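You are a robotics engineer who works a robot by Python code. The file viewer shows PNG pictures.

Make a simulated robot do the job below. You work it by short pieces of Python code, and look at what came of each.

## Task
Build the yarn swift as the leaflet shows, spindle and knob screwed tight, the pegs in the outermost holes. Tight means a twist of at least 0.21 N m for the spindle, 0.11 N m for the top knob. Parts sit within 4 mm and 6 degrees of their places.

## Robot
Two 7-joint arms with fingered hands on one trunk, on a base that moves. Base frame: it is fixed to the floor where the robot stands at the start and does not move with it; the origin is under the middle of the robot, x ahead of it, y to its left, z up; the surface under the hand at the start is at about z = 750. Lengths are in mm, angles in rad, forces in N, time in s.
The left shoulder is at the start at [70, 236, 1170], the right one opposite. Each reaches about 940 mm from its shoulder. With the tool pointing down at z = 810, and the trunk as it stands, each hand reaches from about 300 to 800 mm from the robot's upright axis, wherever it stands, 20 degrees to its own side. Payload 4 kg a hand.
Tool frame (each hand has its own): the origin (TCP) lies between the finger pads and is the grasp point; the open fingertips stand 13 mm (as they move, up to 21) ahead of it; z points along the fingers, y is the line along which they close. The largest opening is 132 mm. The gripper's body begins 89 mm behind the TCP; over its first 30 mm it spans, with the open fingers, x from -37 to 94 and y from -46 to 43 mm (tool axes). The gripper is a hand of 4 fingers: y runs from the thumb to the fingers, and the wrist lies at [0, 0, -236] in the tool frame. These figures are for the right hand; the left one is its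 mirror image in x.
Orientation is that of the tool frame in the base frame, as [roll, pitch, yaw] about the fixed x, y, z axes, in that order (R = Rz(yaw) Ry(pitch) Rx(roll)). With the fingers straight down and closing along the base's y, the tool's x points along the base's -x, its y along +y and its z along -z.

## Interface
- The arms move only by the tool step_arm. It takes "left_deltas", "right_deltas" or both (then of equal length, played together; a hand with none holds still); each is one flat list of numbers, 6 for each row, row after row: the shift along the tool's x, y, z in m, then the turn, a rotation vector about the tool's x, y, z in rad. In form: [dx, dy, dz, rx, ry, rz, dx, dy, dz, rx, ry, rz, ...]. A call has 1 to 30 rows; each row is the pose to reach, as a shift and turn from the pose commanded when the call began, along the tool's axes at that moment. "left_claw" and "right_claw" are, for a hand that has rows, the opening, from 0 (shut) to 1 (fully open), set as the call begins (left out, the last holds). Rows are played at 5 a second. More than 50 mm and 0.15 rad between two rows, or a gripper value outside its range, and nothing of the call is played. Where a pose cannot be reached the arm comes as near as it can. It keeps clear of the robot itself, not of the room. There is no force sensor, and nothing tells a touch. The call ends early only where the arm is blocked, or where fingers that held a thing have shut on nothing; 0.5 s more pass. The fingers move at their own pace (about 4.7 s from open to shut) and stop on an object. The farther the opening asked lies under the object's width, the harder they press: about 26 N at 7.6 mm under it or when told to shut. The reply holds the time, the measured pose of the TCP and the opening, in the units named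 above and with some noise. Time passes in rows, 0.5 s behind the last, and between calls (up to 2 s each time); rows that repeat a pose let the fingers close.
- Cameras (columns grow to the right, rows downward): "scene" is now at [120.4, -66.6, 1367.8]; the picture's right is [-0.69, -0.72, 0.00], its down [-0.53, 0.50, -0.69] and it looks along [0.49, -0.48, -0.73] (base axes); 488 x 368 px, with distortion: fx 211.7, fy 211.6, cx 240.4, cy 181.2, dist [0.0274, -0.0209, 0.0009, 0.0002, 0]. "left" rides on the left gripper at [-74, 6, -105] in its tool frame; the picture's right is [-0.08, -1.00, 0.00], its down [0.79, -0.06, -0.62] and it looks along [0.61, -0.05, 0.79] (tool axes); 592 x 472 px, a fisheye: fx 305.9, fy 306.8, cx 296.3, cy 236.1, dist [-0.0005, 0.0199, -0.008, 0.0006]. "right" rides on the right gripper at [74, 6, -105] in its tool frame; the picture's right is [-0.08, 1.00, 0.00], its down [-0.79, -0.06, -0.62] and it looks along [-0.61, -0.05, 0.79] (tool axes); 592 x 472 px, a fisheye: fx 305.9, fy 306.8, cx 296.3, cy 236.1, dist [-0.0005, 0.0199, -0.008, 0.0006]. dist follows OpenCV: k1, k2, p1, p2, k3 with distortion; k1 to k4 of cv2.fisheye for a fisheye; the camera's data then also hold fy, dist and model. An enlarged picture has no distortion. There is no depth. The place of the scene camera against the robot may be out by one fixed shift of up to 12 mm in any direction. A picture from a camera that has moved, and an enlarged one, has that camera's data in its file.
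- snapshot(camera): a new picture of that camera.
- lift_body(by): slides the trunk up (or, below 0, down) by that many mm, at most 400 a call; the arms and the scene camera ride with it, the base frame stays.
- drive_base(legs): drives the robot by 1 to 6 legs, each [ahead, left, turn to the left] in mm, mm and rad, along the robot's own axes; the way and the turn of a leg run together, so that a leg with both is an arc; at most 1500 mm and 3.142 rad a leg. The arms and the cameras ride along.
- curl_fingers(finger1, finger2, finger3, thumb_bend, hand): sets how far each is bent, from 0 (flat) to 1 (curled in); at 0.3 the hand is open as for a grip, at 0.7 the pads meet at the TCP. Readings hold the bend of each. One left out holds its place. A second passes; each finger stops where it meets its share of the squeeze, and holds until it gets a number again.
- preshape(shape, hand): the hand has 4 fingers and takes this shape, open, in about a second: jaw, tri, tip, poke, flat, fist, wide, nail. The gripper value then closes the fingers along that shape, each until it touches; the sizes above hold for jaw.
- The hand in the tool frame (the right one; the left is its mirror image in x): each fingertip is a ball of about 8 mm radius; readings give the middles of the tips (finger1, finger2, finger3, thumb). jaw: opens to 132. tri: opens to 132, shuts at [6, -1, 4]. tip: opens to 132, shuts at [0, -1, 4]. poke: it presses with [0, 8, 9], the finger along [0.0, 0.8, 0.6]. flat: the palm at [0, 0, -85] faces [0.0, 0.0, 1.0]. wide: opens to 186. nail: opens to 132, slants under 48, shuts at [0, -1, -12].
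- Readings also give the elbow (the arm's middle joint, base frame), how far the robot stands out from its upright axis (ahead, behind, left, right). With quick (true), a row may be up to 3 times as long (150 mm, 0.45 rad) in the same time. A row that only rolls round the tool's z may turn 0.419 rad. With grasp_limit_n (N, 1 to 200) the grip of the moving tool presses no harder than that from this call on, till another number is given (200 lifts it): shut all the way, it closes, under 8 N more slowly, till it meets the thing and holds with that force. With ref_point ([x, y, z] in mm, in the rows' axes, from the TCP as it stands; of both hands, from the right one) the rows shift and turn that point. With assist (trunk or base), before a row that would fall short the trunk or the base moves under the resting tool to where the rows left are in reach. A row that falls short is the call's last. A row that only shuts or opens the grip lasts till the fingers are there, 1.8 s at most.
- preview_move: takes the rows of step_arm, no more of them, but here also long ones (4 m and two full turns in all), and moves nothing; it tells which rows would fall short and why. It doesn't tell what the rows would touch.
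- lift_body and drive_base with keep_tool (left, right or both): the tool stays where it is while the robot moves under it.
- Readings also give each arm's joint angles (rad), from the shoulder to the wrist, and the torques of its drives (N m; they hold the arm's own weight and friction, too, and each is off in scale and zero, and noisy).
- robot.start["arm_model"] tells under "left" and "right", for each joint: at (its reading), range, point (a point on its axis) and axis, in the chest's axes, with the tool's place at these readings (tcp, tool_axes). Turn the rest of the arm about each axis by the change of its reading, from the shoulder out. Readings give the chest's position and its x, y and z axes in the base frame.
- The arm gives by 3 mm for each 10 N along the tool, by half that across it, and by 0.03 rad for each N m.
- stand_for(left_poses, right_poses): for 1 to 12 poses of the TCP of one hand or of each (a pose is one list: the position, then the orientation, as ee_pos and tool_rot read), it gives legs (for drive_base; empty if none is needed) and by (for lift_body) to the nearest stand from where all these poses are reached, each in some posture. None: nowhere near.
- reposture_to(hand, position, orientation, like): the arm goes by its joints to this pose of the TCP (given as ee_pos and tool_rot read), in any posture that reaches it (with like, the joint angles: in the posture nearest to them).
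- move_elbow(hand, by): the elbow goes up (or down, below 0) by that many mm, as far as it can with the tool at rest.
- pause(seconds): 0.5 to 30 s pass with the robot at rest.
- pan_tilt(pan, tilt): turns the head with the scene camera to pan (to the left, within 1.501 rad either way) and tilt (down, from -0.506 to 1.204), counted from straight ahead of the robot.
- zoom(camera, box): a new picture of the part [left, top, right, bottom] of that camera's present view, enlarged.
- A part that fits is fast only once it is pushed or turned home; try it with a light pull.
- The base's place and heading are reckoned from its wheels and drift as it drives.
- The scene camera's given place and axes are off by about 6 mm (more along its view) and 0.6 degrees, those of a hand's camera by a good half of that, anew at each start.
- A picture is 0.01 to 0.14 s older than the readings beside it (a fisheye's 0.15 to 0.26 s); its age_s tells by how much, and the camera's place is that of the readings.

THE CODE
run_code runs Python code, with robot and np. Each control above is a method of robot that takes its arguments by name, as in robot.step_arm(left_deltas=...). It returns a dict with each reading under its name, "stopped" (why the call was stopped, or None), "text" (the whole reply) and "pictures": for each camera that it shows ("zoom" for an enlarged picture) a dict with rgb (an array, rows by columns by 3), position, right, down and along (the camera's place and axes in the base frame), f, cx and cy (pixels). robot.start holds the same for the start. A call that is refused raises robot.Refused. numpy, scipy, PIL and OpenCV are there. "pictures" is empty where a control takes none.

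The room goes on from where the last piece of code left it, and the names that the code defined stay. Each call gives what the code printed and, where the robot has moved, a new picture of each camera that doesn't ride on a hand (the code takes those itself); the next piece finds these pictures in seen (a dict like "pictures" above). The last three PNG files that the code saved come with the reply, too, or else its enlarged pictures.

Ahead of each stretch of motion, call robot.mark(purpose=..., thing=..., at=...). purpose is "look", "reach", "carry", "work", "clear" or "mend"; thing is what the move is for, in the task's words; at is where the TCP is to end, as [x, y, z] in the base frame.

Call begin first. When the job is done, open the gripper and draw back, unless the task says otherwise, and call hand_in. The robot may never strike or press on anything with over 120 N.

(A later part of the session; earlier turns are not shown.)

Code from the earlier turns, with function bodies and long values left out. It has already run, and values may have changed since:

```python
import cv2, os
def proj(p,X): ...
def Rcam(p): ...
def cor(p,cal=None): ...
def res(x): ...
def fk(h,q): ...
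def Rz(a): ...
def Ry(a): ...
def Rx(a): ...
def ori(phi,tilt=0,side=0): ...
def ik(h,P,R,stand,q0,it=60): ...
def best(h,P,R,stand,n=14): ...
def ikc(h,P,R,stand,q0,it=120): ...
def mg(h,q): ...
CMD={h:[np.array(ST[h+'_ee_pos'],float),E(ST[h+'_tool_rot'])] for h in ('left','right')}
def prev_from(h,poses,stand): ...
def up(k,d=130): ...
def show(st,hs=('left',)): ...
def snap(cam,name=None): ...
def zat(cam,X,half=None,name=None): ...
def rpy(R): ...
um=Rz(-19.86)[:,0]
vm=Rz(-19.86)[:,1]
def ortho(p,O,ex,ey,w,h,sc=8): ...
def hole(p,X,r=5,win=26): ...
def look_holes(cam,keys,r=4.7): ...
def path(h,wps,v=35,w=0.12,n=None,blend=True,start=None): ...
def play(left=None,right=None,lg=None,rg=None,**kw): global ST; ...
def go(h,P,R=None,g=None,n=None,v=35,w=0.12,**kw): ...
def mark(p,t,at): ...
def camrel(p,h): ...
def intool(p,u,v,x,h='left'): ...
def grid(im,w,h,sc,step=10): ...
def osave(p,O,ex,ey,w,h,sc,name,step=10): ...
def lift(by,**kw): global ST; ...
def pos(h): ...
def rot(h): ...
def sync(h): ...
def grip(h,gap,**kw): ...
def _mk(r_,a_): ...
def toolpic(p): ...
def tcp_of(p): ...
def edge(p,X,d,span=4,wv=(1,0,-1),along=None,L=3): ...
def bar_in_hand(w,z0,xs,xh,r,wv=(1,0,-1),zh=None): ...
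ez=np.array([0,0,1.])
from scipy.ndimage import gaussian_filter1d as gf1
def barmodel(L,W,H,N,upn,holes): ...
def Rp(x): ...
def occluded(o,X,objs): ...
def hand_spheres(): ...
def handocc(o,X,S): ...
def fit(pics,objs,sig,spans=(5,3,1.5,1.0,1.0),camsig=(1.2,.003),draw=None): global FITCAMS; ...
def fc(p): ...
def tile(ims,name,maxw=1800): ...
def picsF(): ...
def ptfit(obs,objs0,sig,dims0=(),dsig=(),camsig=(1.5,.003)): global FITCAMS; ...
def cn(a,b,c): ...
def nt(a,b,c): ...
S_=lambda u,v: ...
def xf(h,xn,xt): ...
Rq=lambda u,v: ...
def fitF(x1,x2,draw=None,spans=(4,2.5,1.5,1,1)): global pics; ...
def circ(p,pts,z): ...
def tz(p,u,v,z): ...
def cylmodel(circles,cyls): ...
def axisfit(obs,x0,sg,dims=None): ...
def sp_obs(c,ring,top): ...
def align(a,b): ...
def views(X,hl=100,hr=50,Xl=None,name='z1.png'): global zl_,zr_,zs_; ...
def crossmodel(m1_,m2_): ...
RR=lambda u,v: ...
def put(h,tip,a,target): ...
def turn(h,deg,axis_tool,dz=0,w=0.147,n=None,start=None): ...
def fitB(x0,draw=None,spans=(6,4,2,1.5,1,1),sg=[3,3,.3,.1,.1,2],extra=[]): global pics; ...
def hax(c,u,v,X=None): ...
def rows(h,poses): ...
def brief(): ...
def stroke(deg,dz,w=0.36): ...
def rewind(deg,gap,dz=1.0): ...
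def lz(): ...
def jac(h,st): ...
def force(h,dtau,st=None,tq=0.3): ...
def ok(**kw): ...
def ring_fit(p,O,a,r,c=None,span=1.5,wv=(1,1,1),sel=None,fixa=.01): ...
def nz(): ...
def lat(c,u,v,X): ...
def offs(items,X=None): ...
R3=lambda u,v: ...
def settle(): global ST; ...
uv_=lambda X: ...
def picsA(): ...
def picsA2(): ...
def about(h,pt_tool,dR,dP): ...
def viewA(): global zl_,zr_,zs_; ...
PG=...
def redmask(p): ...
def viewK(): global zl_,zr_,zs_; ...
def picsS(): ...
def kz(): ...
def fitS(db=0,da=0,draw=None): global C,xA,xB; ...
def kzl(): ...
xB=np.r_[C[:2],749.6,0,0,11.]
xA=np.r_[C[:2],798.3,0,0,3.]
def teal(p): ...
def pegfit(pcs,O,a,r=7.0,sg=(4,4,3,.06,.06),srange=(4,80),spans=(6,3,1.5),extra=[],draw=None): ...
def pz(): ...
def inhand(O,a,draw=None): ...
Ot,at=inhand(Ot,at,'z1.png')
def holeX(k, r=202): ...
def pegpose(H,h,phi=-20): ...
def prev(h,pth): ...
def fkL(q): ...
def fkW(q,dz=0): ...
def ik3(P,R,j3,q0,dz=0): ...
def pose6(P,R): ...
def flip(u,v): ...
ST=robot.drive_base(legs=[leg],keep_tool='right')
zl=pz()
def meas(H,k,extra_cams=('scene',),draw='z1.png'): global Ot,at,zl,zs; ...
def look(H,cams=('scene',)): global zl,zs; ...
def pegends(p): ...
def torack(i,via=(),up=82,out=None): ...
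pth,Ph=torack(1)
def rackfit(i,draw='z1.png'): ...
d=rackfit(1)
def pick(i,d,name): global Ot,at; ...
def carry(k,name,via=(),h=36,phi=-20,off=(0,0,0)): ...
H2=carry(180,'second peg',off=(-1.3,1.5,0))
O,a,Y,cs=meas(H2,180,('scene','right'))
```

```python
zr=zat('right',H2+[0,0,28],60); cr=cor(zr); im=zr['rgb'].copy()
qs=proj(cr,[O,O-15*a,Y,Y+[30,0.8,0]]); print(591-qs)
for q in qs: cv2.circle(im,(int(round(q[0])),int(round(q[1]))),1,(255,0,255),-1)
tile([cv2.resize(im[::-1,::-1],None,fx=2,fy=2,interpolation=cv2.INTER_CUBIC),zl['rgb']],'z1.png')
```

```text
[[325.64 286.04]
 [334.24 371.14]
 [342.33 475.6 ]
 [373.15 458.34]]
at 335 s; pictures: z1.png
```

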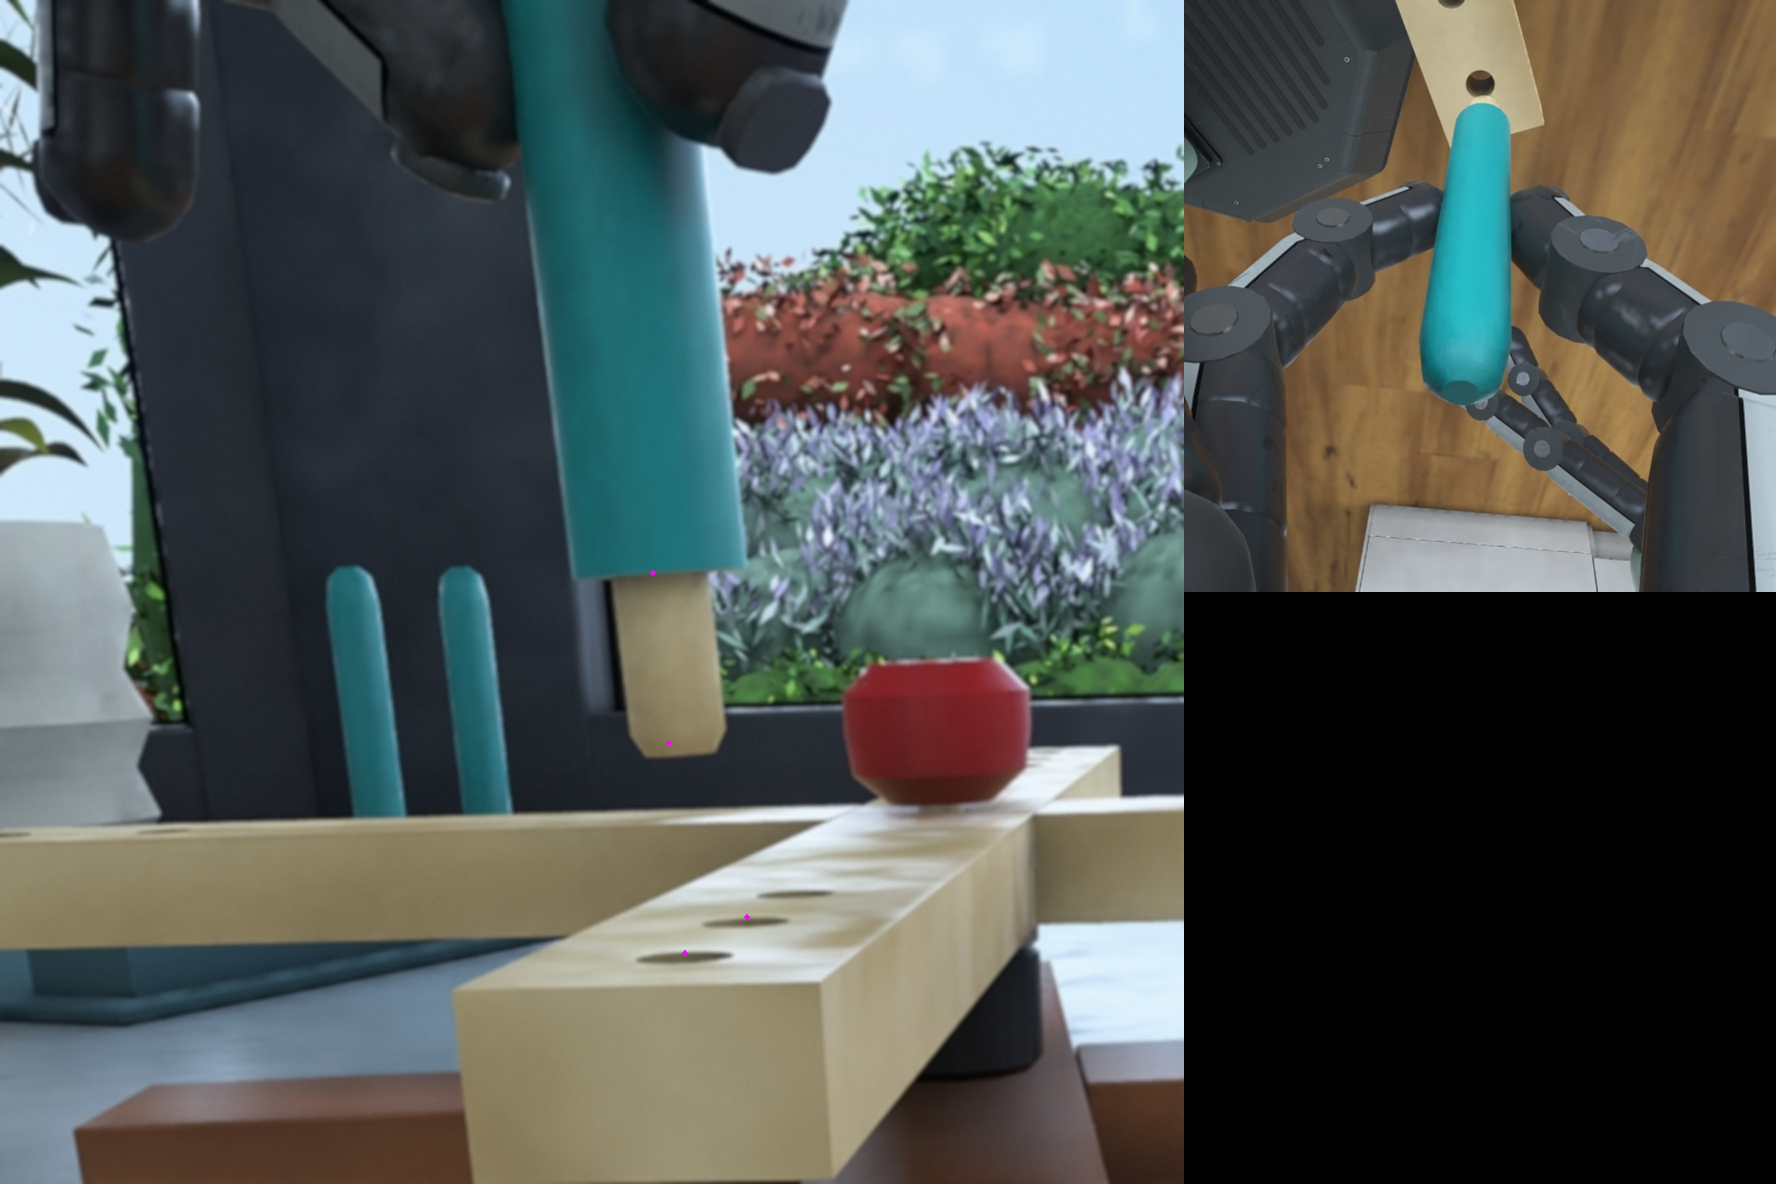

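```python
def inhand2(zp):
    ct=cor(toolpic(zp)); g=teal(zp); u,v=proj(ct,Ot+np.array([-7.9,0,0]))[0]; u=int(round(u)); v=int(round(v))
    pr_=g[v-12:v+13,u-2:u+3].mean(1); dd=gf1(pr_,1.0,order=1); k=dd.argmax(); ks=np.arange(k-2,k+3); vv=v-12+(ks*dd[ks]).sum()/dd[ks].sum()
    return pegfit([(zp,ct)],np.r_[Ot[:2],48.],at,r=7.9,sg=(3,3,.05,.05,.05),spans=(4,1.5),extra=[(ct,u,vv,'circ',0,7.9,.05)])
Ot,at=inhand2(zl); Pt,Rt=tcp_of(zl); O=Pt+Rt@Ot; a=Rt@at; print(O-16*a-Y,a.round(3).tolist(),591-proj(cr,[O,O-16*a,O+40*a]))
```

```text
O [-1.97 -0.58 48.  ] axis [-0.029, 0.036, -0.999] rms 0.23
[40]
[-1.17 -1.24 18.62] [0.008, 0.02, 1.0] [[329.35 285.85]
 [338.53 376.15]
 [304.44  40.75]]
at 335 s; pictures: none, as the robot has not moved
```

```python
def start_in(O,a,Y,name,depth=4):
    global tau0,rest
    dd=Y-(O-16*a); tau0=np.array(ST['left_joint torques'])
    P,R=about('left',Ot-16*at,align(a,ez),np.r_[dd[:2],dd[2]+6]); P2=P-[0,0,6+depth]; rest=16-depth
    mark('carry',name,P2-[0,0,rest])
    P0,R0=CMD['left']; pth=path('left',[(P,R)],n=3)+[(P+(P2-P)*t,R) for t in (0.33,0.6,0.83,1)]
    play(left=pth); print('dtau',np.array(ST['left_joint torques'])-tau0)
start_in(O,a,Y,'second peg'); H2=Y.copy(); 
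def look2(H,cam='right',half=50):
    global zl
    zl=pz(); p=zat(cam,H+[0,0,15],half); tile([zl['rgb'],p['rgb'][::-1,::-1] if cam=='right' else p['rgb']],'z1.png')
look2(H2)
```

```text
left cmd [ 115.8  -553.36  875.63] err [-0.1  -0.54  0.97] mrad [-7.8  1.4  3.1] gap 10.6
dtau [-0.53 -0.04 -0.21  0.44 -0.07  0.02  0.06]
at 337 s; pictures: scene, z1.png
```

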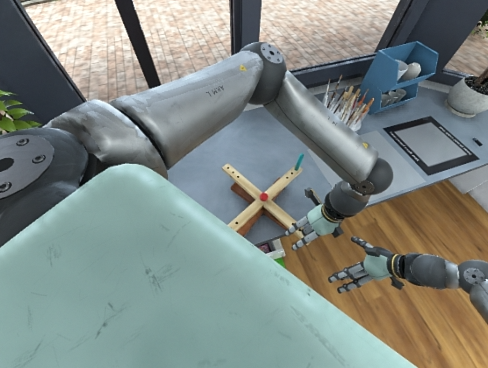

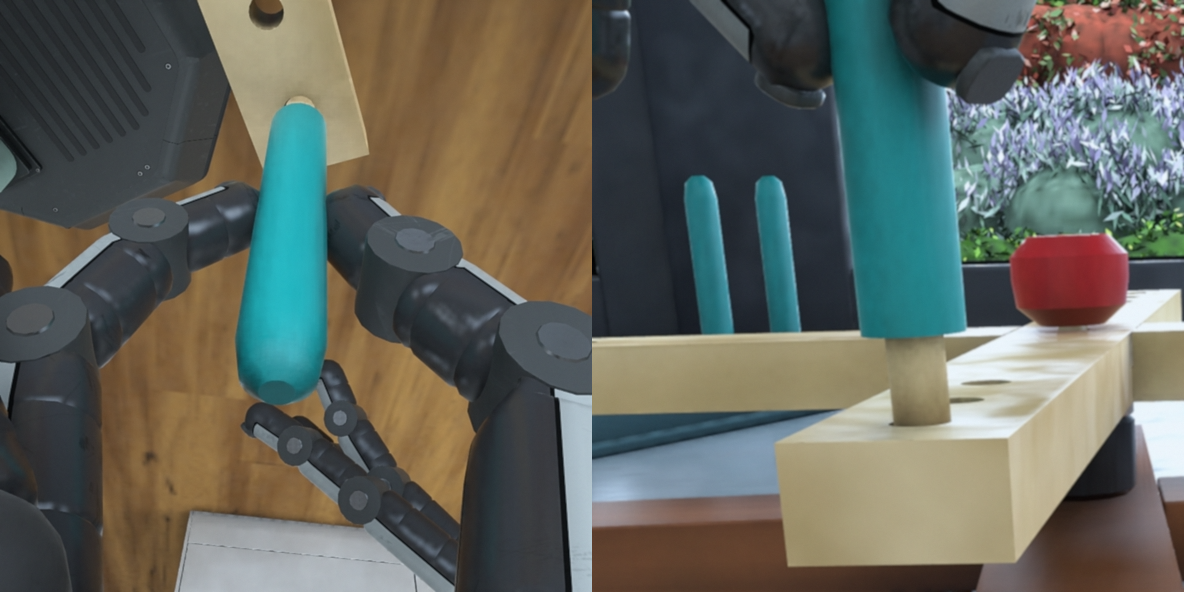

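```python
def seat(name,extra=2):
    P=CMD['left'][0]-[0,0,rest+extra]; mark('work',name,P)
    pth=path('left',[(P,CMD['left'][1])],n=5); play(left=pth); print('dtau',np.array(ST['left_joint torques'])-tau0)
seat('second peg',2.5); look2(H2)
```

```text
left cmd [ 115.8  -553.36  861.13] err [ 0.4  -1.44  0.57] mrad [-7.8  1.4  3.1] gap 10.6
dtau [ 0.24 -1.22 -0.04  0.66 -0.19  0.16  0.03]
at 339 s; pictures: scene, z1.png
```

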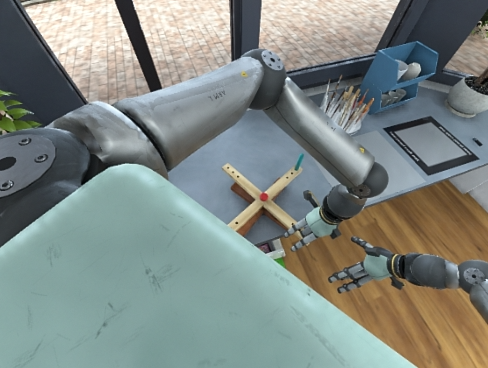

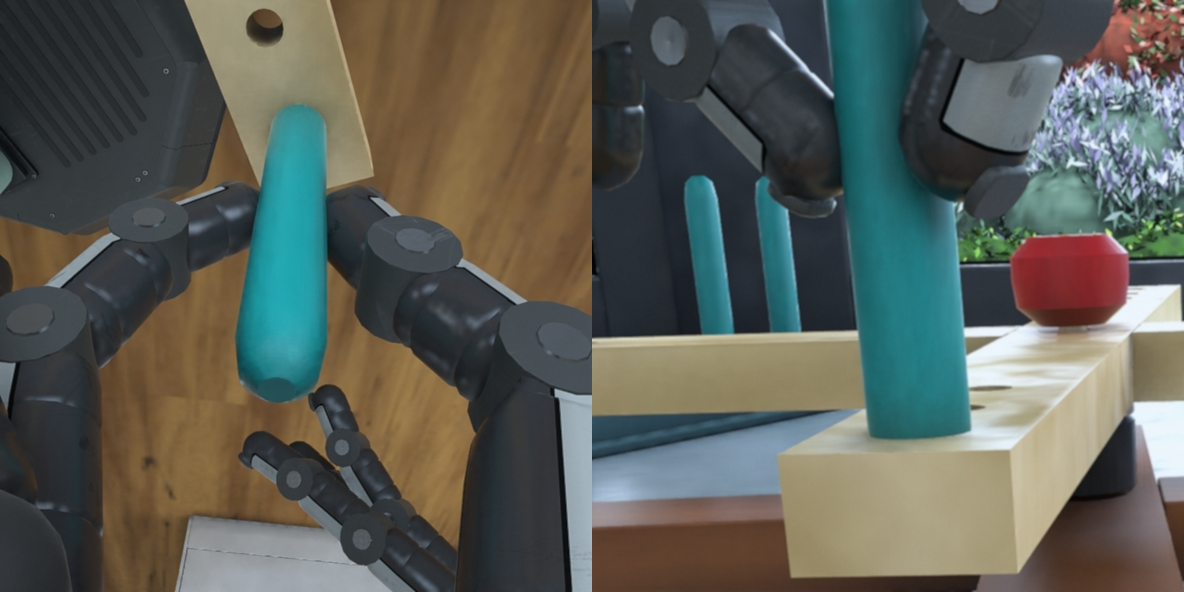

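```python
for i in (2,3): PG[i]=np.array(PG[i],float); PG[i][:2]+=[-1,0.4]
pth,Ph=torack(2)
print(np.array([p for p,_ in pth]).round()[:6])
mark('clear','second peg',CMD['left'][0]+[0,0,85]); grip('left',41)
mark('reach','third peg',np.r_[Ph[:2],823.5]); play(left=pth+[pth[-1]]); brief()
d=rackfit(2)
if np.hypot(d[0],d[1])<5:
    pick(2,d,'third peg'); fitS()
```

```text
[[ 116. -554.  873.]
 [ 118. -554.  898.]
 [ 123. -555.  932.]
 [ 144. -548.  947.]
 [ 177. -534.  946.]
 [ 211. -521.  944.]]
left cmd [ 115.8  -553.36  861.13] err [ 0.4  -1.54  0.77] mrad [-7.8  1.4  3.1] gap 39.7
left cmd [ 697.2 -298.3  897. ] err [ 0.9 -0.5  1.7] mrad [-2.6 -5.4 -2.5] gap 39.8
  tau L [3.31, -2.54, 8.08, -0.97, 0.08, -0.28, 0.09] R [9.64, 5.36, 7.95, 4.64, 0.47, 0.25, -0.05] tips [0.1, 28.9, 5.8] [-0.4, -30.4, 3.8]
O [ 695.88 -301.28  773.8 ] axis [0.001, -0.002, 1.0] rms 0.42
[40]
peg - tcp: um -1.29 vm -2.45 z -76.8
left cmd [ 695.46 -300.07  822.3 ] err [-0.96 -0.83  1.5 ] mrad [-2.6 -5.4 -2.5] gap 26.5
O [ 695.86 -301.32  773.8 ] axis [-0.0, -0.002, 1.0] rms 0.18
[40]
peg - tcp: um 1.29 vm 1.49 z -2.9
left cmd [ 695.46 -300.07  822.3 ] err [-0.66 -1.13  1.  ] mrad [-2.6 -5.4 -2.5] gap 12.5
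  tau L [5.3, -0.25, 6.73, -1.7, 0.07, -0.17, 0.06] R [9.71, 5.97, 8.03, 4.48, 0.51, 0.3, -0.05] tips [1.0, 13.4, 5.1] [0.0, -14.1, 2.5]
O [-0.34  1.2  48.  ] axis [-0.038, -0.036, -0.999] rms 0.31
[40]
scene [ 0.18 -0.4  -3.28] [3.13 0.38 1.83]
right [-0.75  1.29  0.64] [2.39 1.2  1.5 ]
sd of last-first [0.11 0.09 0.1  0.06 0.05 0.03]
[ 320.84 -550.26  749.24   -0.04    0.05    8.37] [ 320.51 -550.67  798.11    0.47   -0.4     1.72]
at 349 s; pictures: scene, z1.png
```

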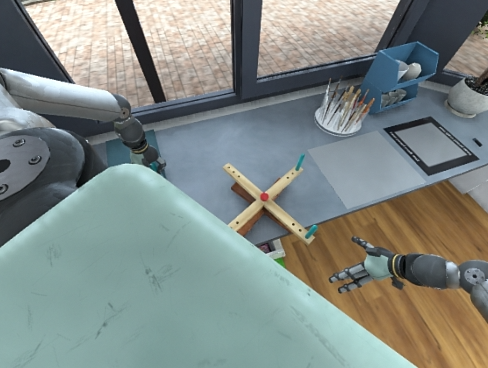

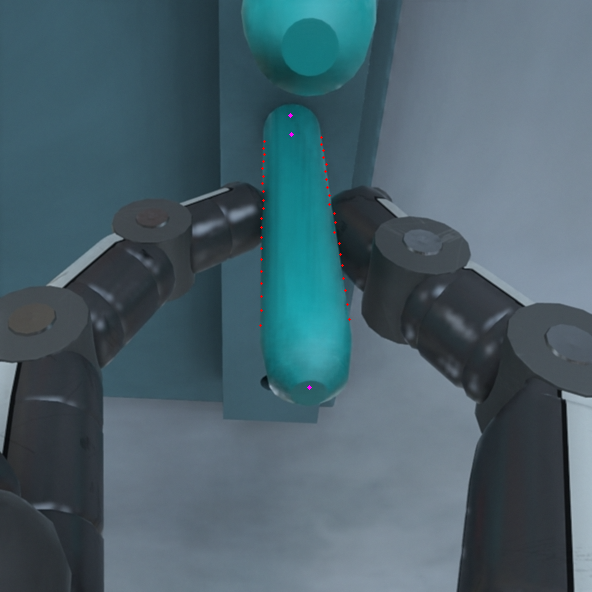

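```python
def meas2(H,k,cams=('scene','right')):
    global Ot,at,zl
    zl=pz(); cl=cor(zl); Pt,Rt=tcp_of(zl); Ot,at=inhand2(zl); O=Pt+Rt@Ot; a=Rt@at
    Y,uv,r_,e_=hole(zl,H,4.75); print('left hole',Y,round(r_,2),round(e_,2),'tip-hole',O-16*a-Y,'axis',a.round(3).tolist())
    out=[]
    for p in [zl]+[zat(cam,H+[0,0,15]) for cam in cams]:
        c_=cor(p); im=p['rgb']; u,v=proj(c_,Y+[0,0,16])[0]; u0=int(np.clip(u-60,0,im.shape[1]-120)); v0=int(np.clip(v-60,0,im.shape[0]-120))
        b=cv2.resize(im[v0:v0+120,u0:u0+120],None,fx=5,fy=5,interpolation=cv2.INTER_CUBIC)
        for q in proj(c_,[O,O-16*a,Y]): cv2.circle(b,(int((q[0]-u0+.5)*5),int((q[1]-v0+.5)*5)),2,(255,0,255),-1)
        out.append(b[::-1,::-1] if p['cam']=='right' else b)
    tile(out,'z1.png'); return O,a,Y
Ot,at=inhand2(pz())
H3=carry(0,'third peg',off=(-1.3,1.0,0))
O,a,Y=meas2(H3,0); brief()
```

```text
O [-1.55  1.35 48.  ] axis [-0.032, -0.037, -0.999] rms 0.3
[40]
[[ 695. -300.  828.]
 [ 695. -300.  838.]
 [ 695. -300.  852.]
 [ 689. -309.  884.]
 [ 672. -332.  904.]
 [ 651. -361.  910.]
 [ 629. -391.  909.]
 [ 606. -421.  909.]]
left cmd [ 518.37 -541.14  898.24] err [-0.27 -1.56  1.46] mrad [-6.6  1.   0.7] gap 12.0
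O [-1.36  0.25 48.  ] axis [-0.038, -0.007, -0.999] rms 0.26
[40]
left hole [ 520.22 -543.3   816.3 ] 4.74 0.06 tip-hole [ 0.28 -3.52 20.29] axis [0.016, 0.032, 0.999]
  tau L [14.77, 0.54, 8.35, -0.67, 0.18, -0.29, 0.0] R [9.71, 5.72, 7.91, 4.81, 0.43, 0.36, -0.04] tips [1.0, 13.4, 5.1] [0.0, -14.1, 2.5]
at 353 s; pictures: scene, z1.png
```

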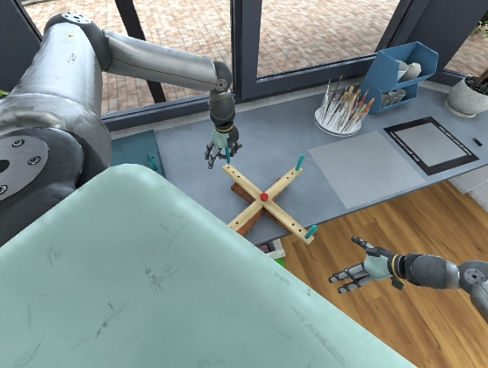

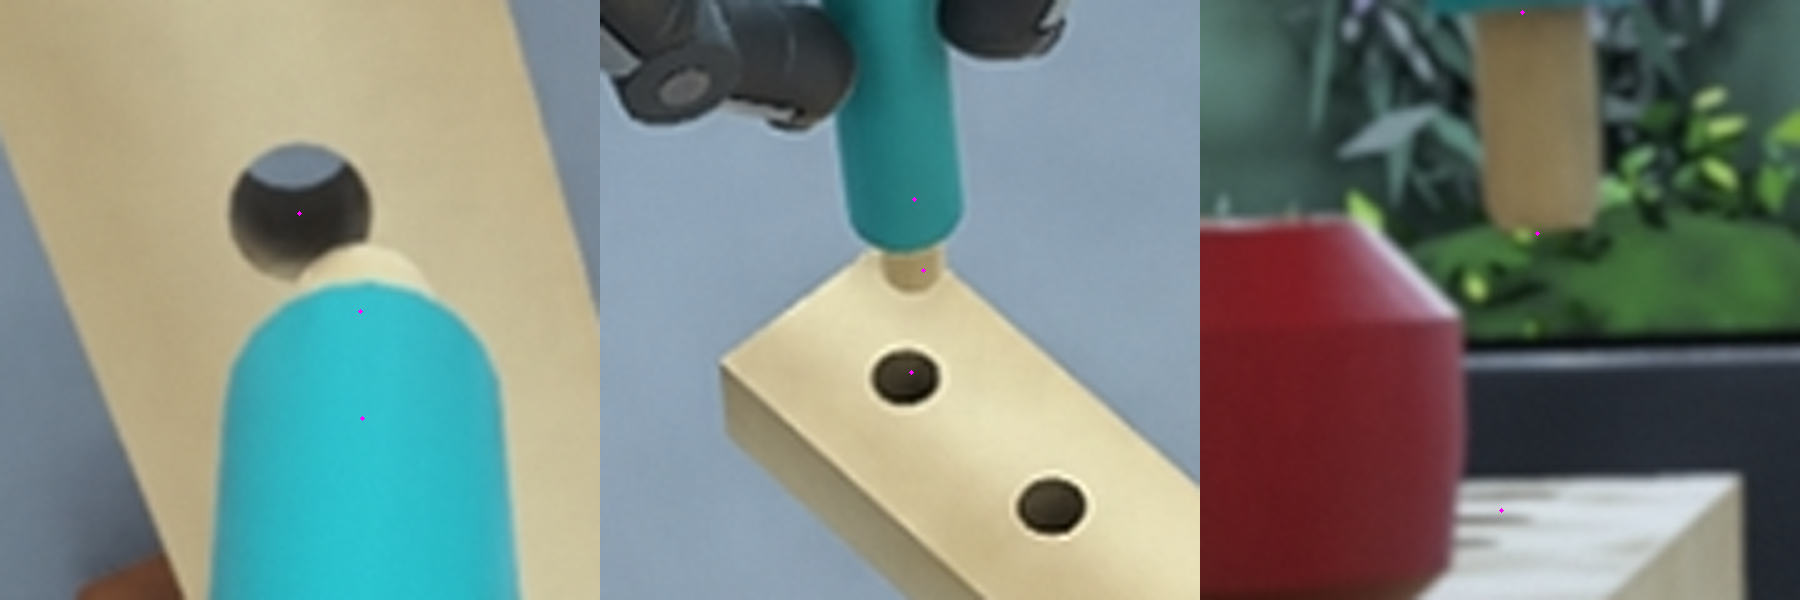

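```python
Y=Y+um*0.3+[0,0,0.85]; H3=Y.copy()
start_in(O,a,Y,'third peg'); look(H3,('scene','right'))
```

```text
left cmd [ 517.34 -539.79  874.82] err [-1.34 -1.51  0.48] mrad [-1.9 -6.9  1.1] gap 12.0
dtau [ 0.41 -0.11 -0.45 -0.6  -0.13  0.02  0.07]
at 354 s; pictures: scene, z1.png
```

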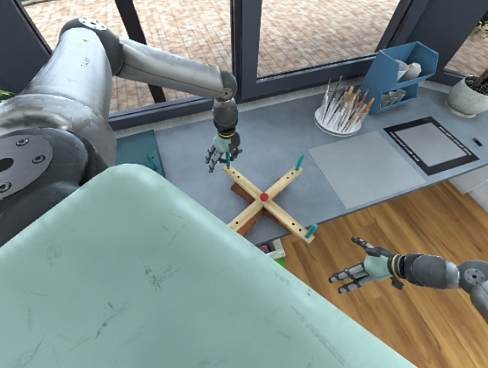

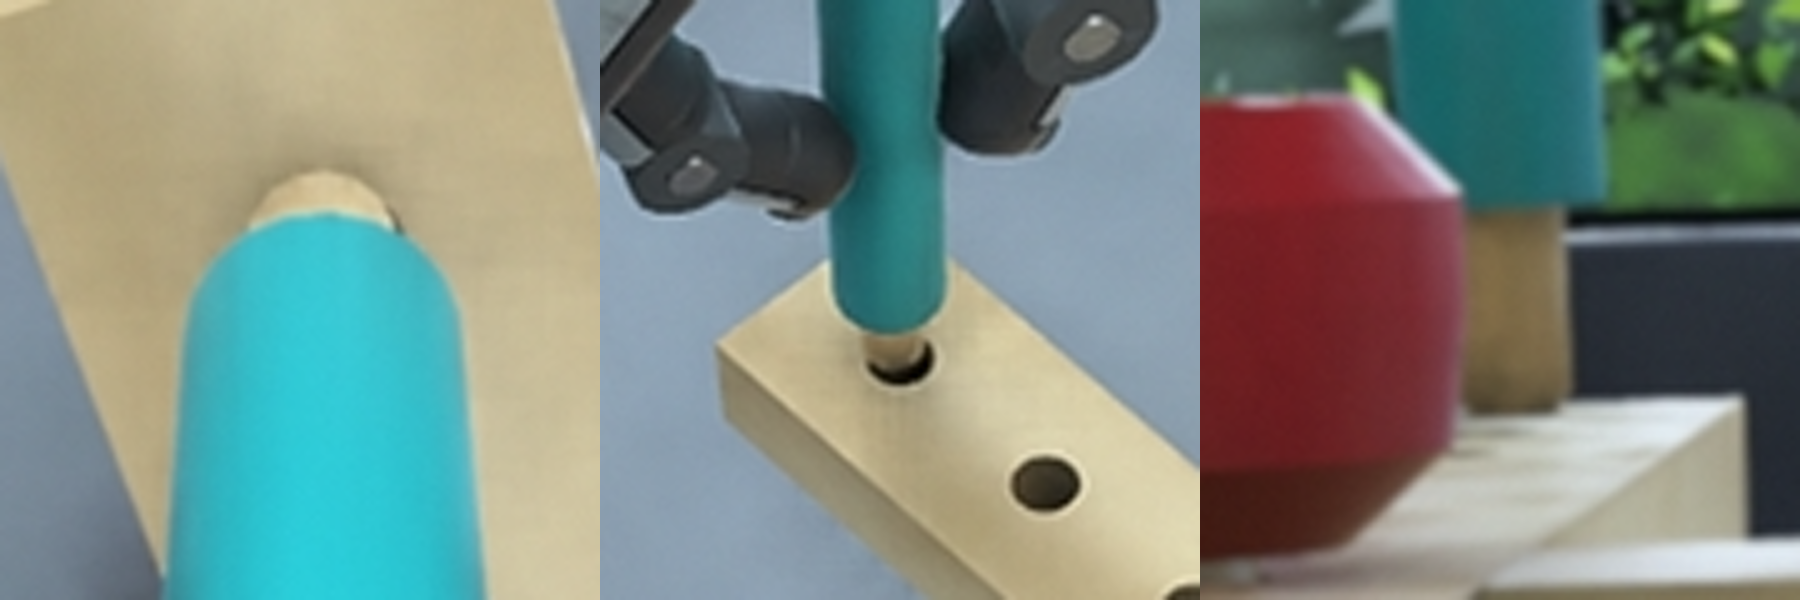

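```python
P=CMD['left'][0]-um*1.3-vm*0.5; mark('work','third peg',P-[0,0,13])
play(left=[(P,CMD['left'][1]),(P-[0,0,1],CMD['left'][1])]); rest-=1; print('dtau',np.array(ST['left_joint torques'])-tau0); look(H3,('scene','right'))
```

```text
left cmd [ 515.95 -539.82  873.82] err [-1.25 -2.68  1.48] mrad [-1.9 -6.9  1.1] gap 12.0
dtau [ 0.34 -0.14 -0.25 -0.61 -0.19  0.04  0.09]
at 356 s; pictures: scene, z1.png
```

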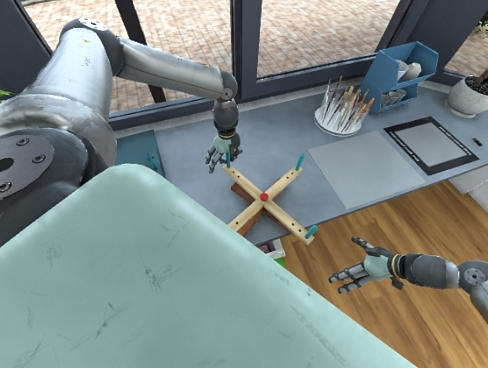

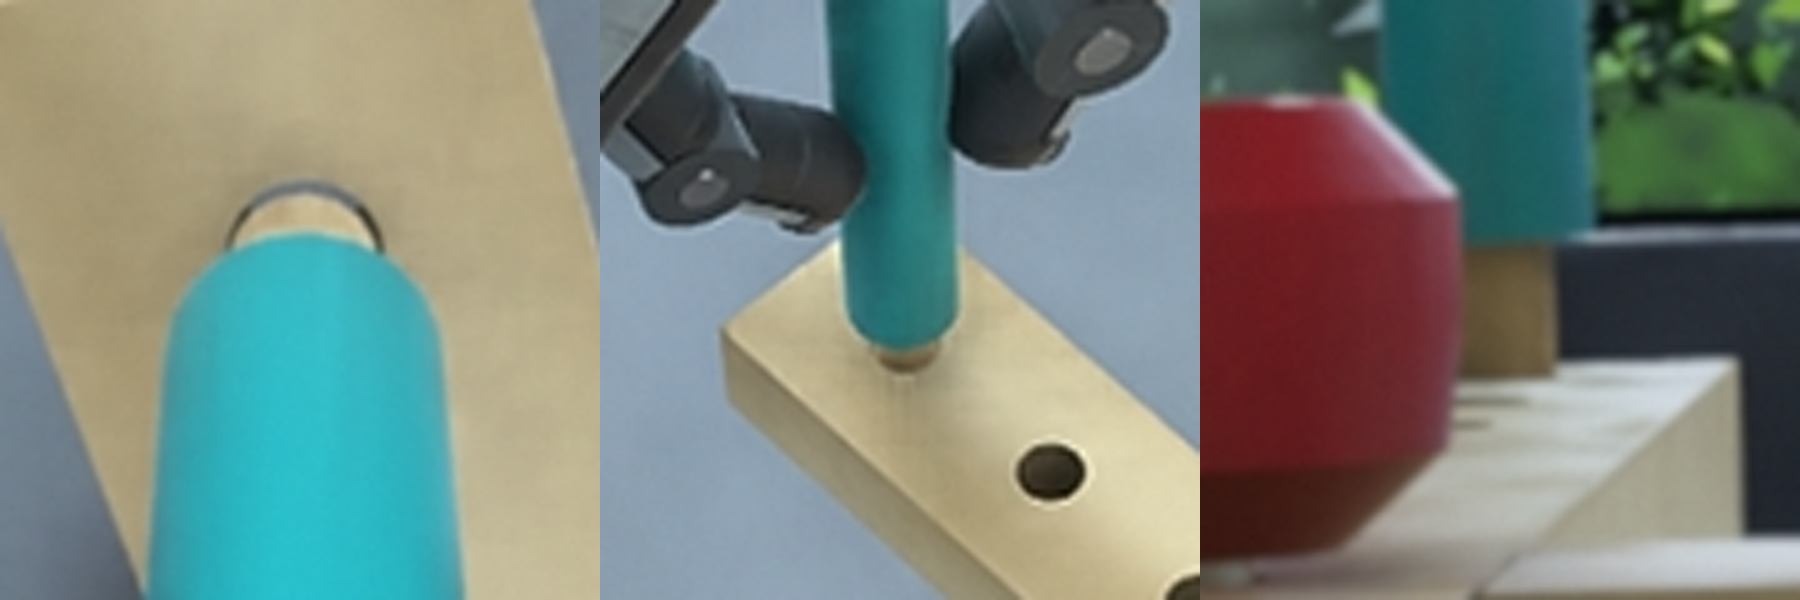

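```python
P=CMD['left'][0]+um*0.35-[0,0,12.3]; mark('work','third peg',P)
play(left=path('left',[(P,CMD['left'][1])],n=5)); print('dtau',np.array(ST['left_joint torques'])-tau0); look(H3,('scene','right'))
```

```text
left cmd [ 516.28 -539.94  861.52] err [-0.18 -1.56  1.88] mrad [-1.9 -6.9  1.1] gap 12.0
dtau [ 0.28  0.21 -0.5  -0.5  -0.1   0.04  0.05]
at 357 s; pictures: scene, z1.png
```

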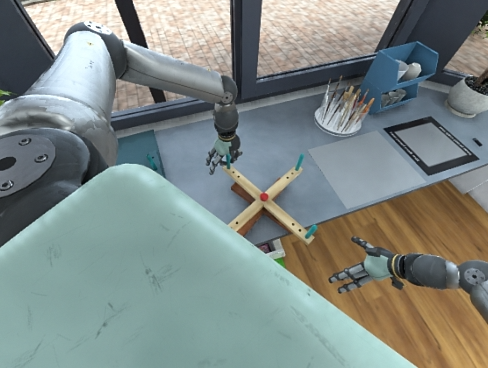

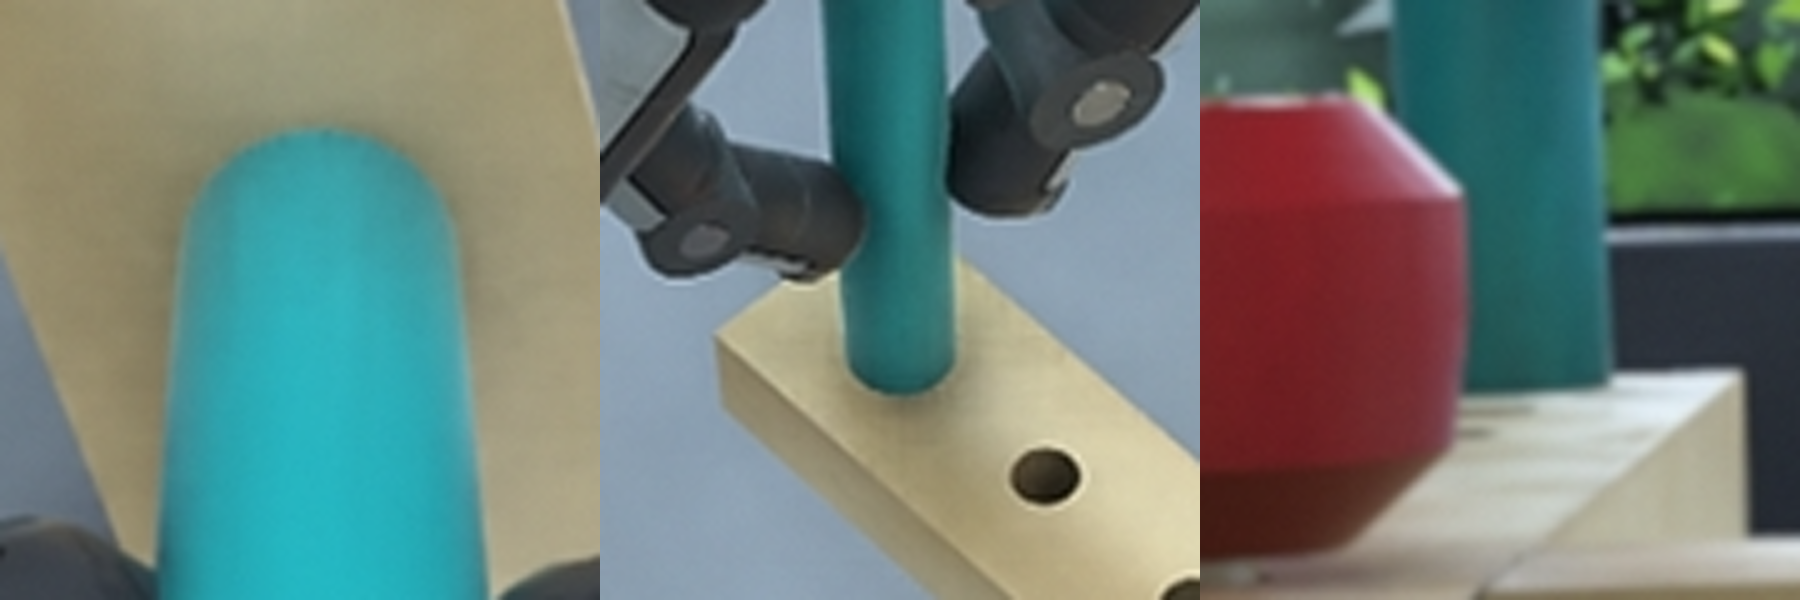

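```python
fitS(); da=xB[5]-xA[5]; print(da)
P0,R0=CMD['left']; rad=Rz(xA[5])@np.array([202.,0,0])
ts=np.cumsum([1,2,3,3,2,1])/12
pth=[(P0+Rz(da*t)@rad-rad+[0,0,min(1,3*t)*1.0],R0) for t in ts]
ok(left=pth); mark('work','arms in line with the feet',pth[-1][0]); play(left=pth+[pth[-1]]); brief()
fitS(0,da,draw='z1.png')
```

```text
scene [ 0.09 -0.16 -1.64] [2.41 1.13 1.77]
right [-0.65  0.83  0.62] [1.37 1.83 1.25]
sd of last-first [0.11 0.09 0.1  0.06 0.05 0.04]
[ 320.13 -550.07  749.23   -0.05    0.04    8.38] [ 320.   -550.32  797.92    0.26   -0.03    1.74]
6.635607323735862
left cmd [ 514.22 -516.65  862.52] err [-0.12 -1.95  0.68] mrad [-1.9 -6.9  1.1] gap 12.0
  tau L [14.16, 1.26, 7.68, -0.87, 0.01, -0.15, 0.01] R [9.87, 5.42, 8.1, 5.19, 0.45, 0.34, -0.03] tips [1.0, 13.4, 5.1] [0.0, -14.1, 2.5]
scene [0.79 2.01 0.26] [ 5.72 -0.47  4.4 ]
right [-0.72  2.49  0.29] [4.91 2.84 2.33]
sd of last-first [0.11 0.09 0.11 0.06 0.05 0.04]
[ 321.49 -549.87  749.16   -0.01    0.1     8.24] [ 320.53 -549.61  798.      0.46    0.3     7.4 ]
at 359 s; pictures: scene
```

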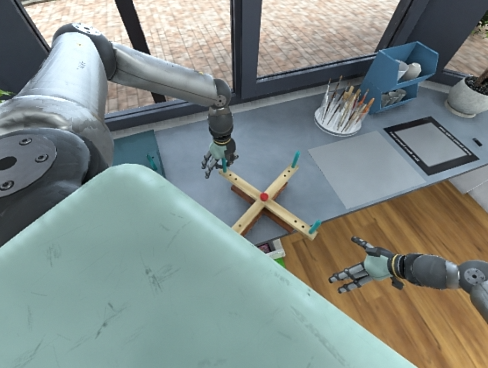

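```python
PG[3][:2]+=[-1.3,-1.2]
pth,Ph=torack(3)
print(np.array([p for p,_ in pth]).round()[:6])
mark('clear','third peg',CMD['left'][0]+[0,0,85]); grip('left',41)
mark('reach','fourth peg',np.r_[Ph[:2],823.5]); play(left=pth+[pth[-1]]); brief()
d=rackfit(3)
if np.hypot(d[0],d[1])<5:
    pick(3,d*0.75,'fourth peg'); fitS()
```

```text
[[ 515. -517.  875.]
 [ 516. -517.  899.]
 [ 521. -518.  933.]
 [ 539. -506.  947.]
 [ 567. -484.  943.]
 [ 595. -462.  938.]]
left cmd [ 514.22 -516.65  862.52] err [-0.12 -2.25  0.58] mrad [-1.9 -6.9  1.1] gap 40.9
left cmd [ 747.2 -318.3  897. ] err [-1.3 -0.4  0.1] mrad [-4.3  1.6  4.5] gap 40.6
  tau L [5.05, -0.28, 8.3, -1.67, 0.07, -0.27, 0.09] R [9.98, 5.99, 8.3, 5.31, 0.42, 0.33, 0.02] tips [0.0, 28.0, 5.3] [0.3, -30.1, 4.2]
O [ 748.25 -313.11  773.8 ] axis [0.0, -0.003, 1.0] rms 0.39
[40]
peg - tcp: um 0.2 vm 7.09 z -77.5
at 363 s; pictures: scene, z1.png
```

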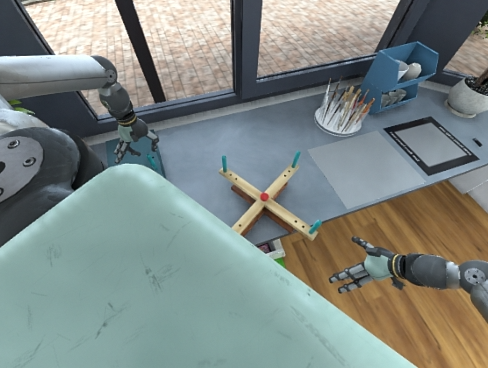

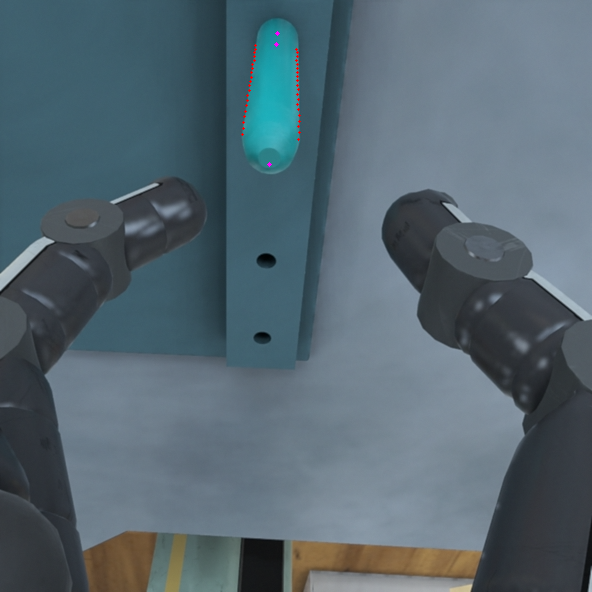

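```python
settle(); d=rackfit(3)
```

```text
settled [ 747.3 -319.8  898.3] [ 1.4 -1.1  1.2]
O [ 748.83 -318.88  773.8 ] axis [0.0, -0.001, 1.0] rms 0.37
[40]
peg - tcp: um 2.17 vm 1.73 z -77.7
at 364 s; pictures: scene, z1.png
```

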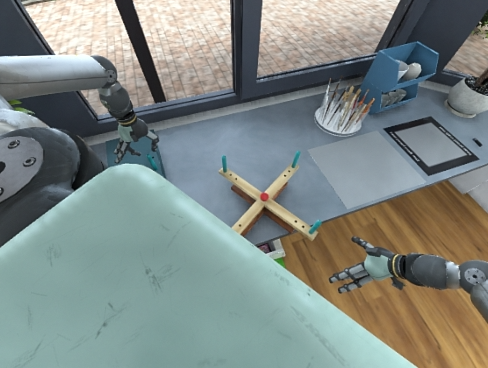

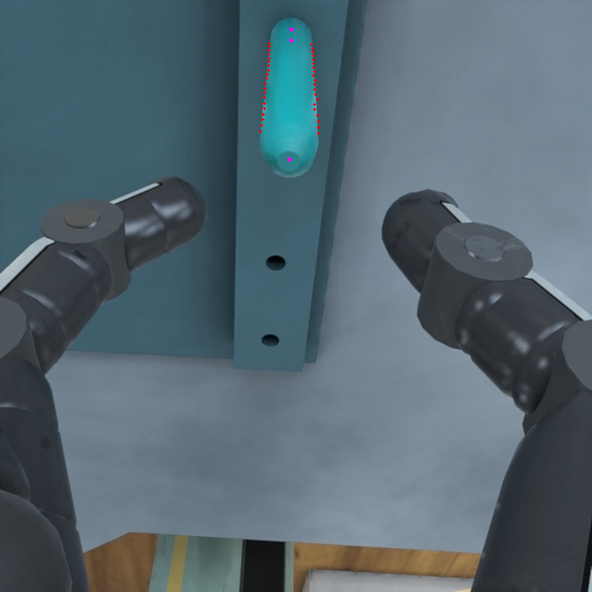

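```python
pick(3,d*0.8,'fourth peg'); fitS()
Ot,at=inhand2(pz())
CA=np.array(ST['chest axes']).T; CP=np.array(ST['chest position']); q0=np.array(ST['left_joint angles']); print(q0)
for h_ in (0,36,60,85):
    for j3 in (-2.3,-1.9):
        q,e,el=ik3(*pegpose(holeX(90),h_),j3,q0,0); print(h_,q.round(2),round(e,3),el.round())
```

```text
left cmd [ 749.05 -317.28  822.3 ] err [ 0.45 -1.72  1.1 ] mrad [-4.3  1.6  4.5] gap 26.9
O [ 748.14 -319.17  773.8 ] axis [0.0, 0.002, 1.0] rms 0.24
[40]
peg - tcp: um 0.83 vm 0.65 z -3.0
left cmd [ 749.05 -317.28  822.3 ] err [ 0.65 -1.52  1.2 ] mrad [-4.1 -0.7  6.5] gap 13.2
  tau L [6.65, 2.5, 6.25, -2.78, -0.02, -0.19, 0.07] R [9.84, 5.88, 7.94, 4.57, 0.48, 0.37, -0.08] tips [-0.4, 13.5, 4.7] [0.2, -13.7, 2.8]
O [-0.85  0.09 48.  ] axis [-0.003, 0.026, -1.0] rms 0.26
[40]
scene [ 1.58  1.86 -0.01] [ 6.19 -2.29  1.04]
right [0.23 3.   0.78] [ 5.69 -0.81  3.27]
sd of last-first [0.12 0.1  0.11 0.06 0.05 0.04]
[ 322.44 -550.17  749.09    0.03    0.16    8.36] [ 321.51 -550.14  798.03    0.49    0.15    7.76]
O [-1.02 -0.04 48.  ] axis [-0.013, 0.028, -1.0] rms 0.34
[40]
[ 1.4   1.5  -2.18  1.37 -0.8   0.13 -2.17]
0 [ 1.49  0.68 -2.3   2.36 -1.03 -0.55 -0.56] 0.0 [ 536. -396. 1311.]
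0 [ 1.18  0.82 -1.9   2.34 -1.33 -0.6  -0.61] 0.0 [ 561. -343. 1246.]
36 [ 1.61  0.67 -2.3   2.45 -1.07 -0.48 -0.47] 0.0 [ 535. -400. 1344.]
36 [ 1.28  0.82 -1.9   2.44 -1.39 -0.51 -0.5 ] 0.0 [ 562. -354. 1271.]
60 [ 1.69  0.67 -2.3   2.51 -1.09 -0.42 -0.41] 0.0 [ 534. -401. 1368.]
60 [ 1.36  0.81 -1.9   2.5  -1.41 -0.44 -0.43] 0.0 [ 562. -361. 1290.]
85 [ 1.8   0.65 -2.3   2.51 -1.08 -0.26 -0.4 ] 0.062 [ 529. -402. 1399.]
85 [ 1.47  0.8  -1.9   2.51 -1.41 -0.29 -0.41] 0.056 [ 560. -370. 1317.]
at 367 s; pictures: scene, z1.png
```

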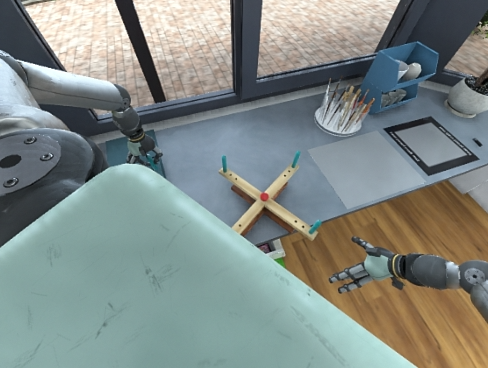

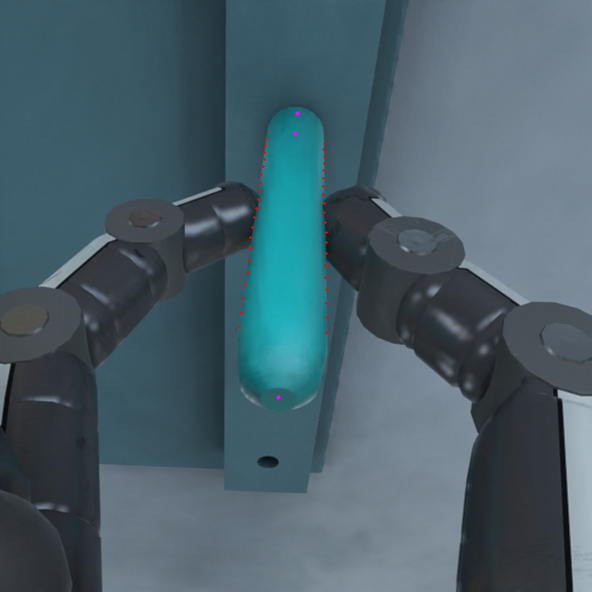

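```python
H4=holeX(90)+[-2,0.8,0]; P,R=pegpose(H4,32); P=P+[0,1,-1.5]
mark('carry','fourth peg',P-[0,0,32])
lift(80,keep_tool='right')
P0,R0=CMD['left']; dirn=(P-P0)*[1,1,0]; dirn/=np.linalg.norm(dirn)
pth=path('left',[(P-dirn*40+[0,0,9],R),(P,R)],v=38)
ok(left=pth+[(P-[0,0,36],R),(P+[0,0,55],R)])
play(left=pth); settle()
O,a,Y=meas2(H4,90); brief()
```

```text
left moved [-1.8 -0.4 79.6] None
right moved [-0.2  0.5 -0.3] None
left cmd [ 290.22 -348.83  894.76] err [-0.32 -2.67  2.04] mrad [-7.3 -5.6 -1.4] gap 12.4
settled [ 290.  -351.7  896.8] [ 0.1 -0.2  0. ]
O [-0.78 -1.05 48.  ] axis [-0.023, 0.045, -0.999] rms 0.37
[40]
left hole [ 293.25 -351.63  816.3 ] 4.82 0.03 tip-hole [-3.31 -2.59 15.11] axis [0.011, 0.019, 1.0]
  tau L [11.86, 1.94, 5.05, 2.89, -0.04, -0.15, 0.02] R [10.1, 5.29, 6.82, 4.77, 0.3, 0.33, 0.0] tips [-0.4, 13.5, 4.7] [0.2, -13.7, 2.8]
at 373 s; pictures: scene, z1.png
```

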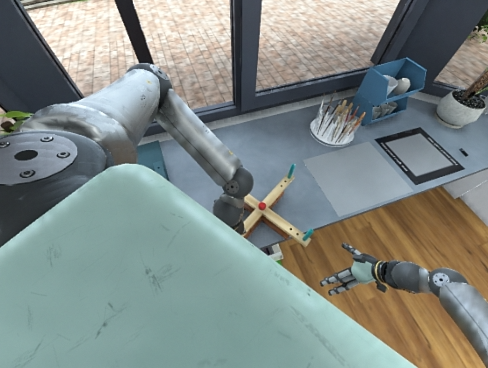

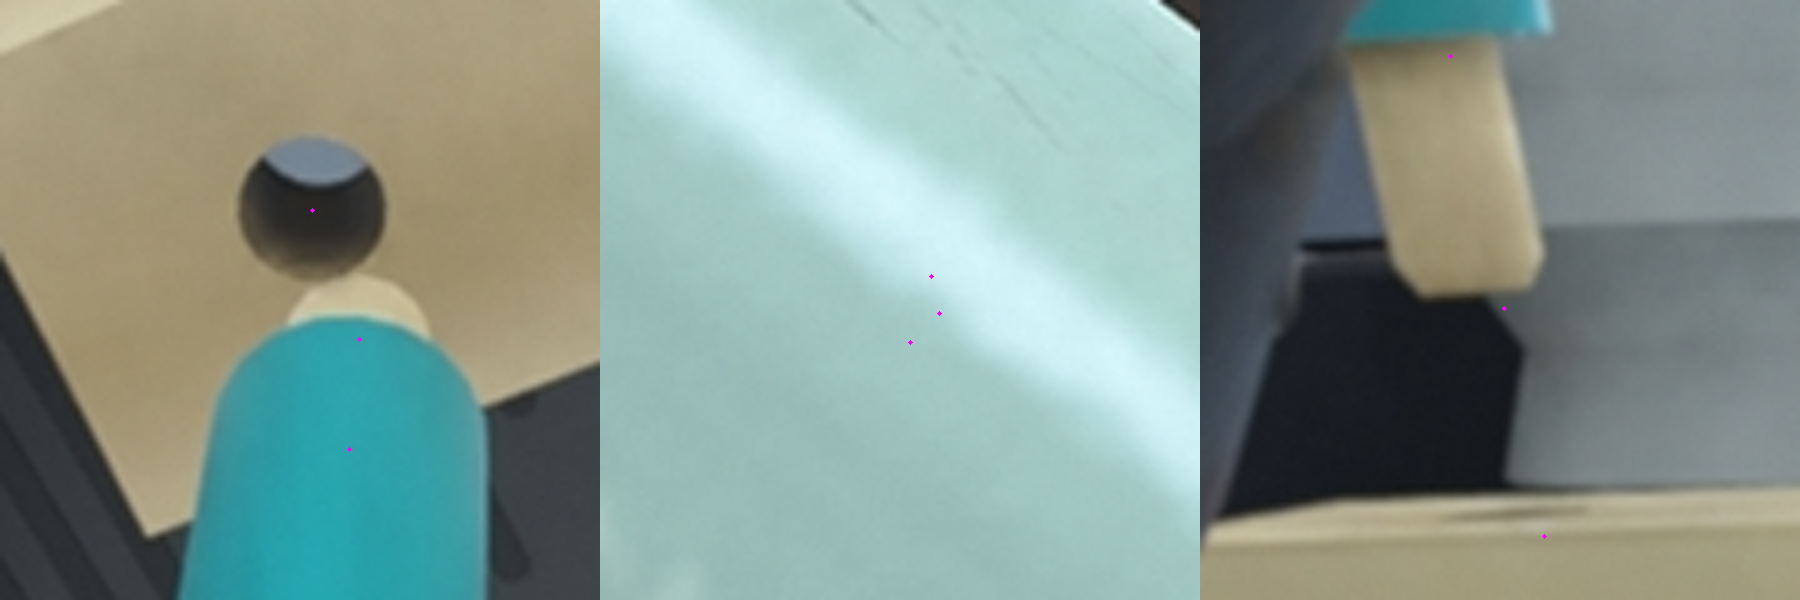

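```python
Y=Y+um*0.25+[0,0,0.7]; H4=Y.copy()
dd=Y-(O-16*a); tau0=np.array(ST['left_joint torques']); R=CMD['left'][1]
P=CMD['left'][0]+np.r_[dd[:2],dd[2]+6]; P2=P-[0,0,10]; rest=12
mark('carry','fourth peg',P2-[0,0,12])
play(left=path('left',[(P,R)],n=3)+[(P+(P2-P)*t,R) for t in (0.33,0.6,0.83,1)]); print('dtau',np.array(ST['left_joint torques'])-tau0)
look(H4,('right',))
```

```text
left cmd [ 293.76 -346.33  876.35] err [-0.46 -2.37  0.45] mrad [-6.  -5.  -0.4] gap 12.4
dtau [ 0.18 -0.03  0.13  0.02 -0.14  0.1   0.04]
at 375 s; pictures: scene, z1.png
```

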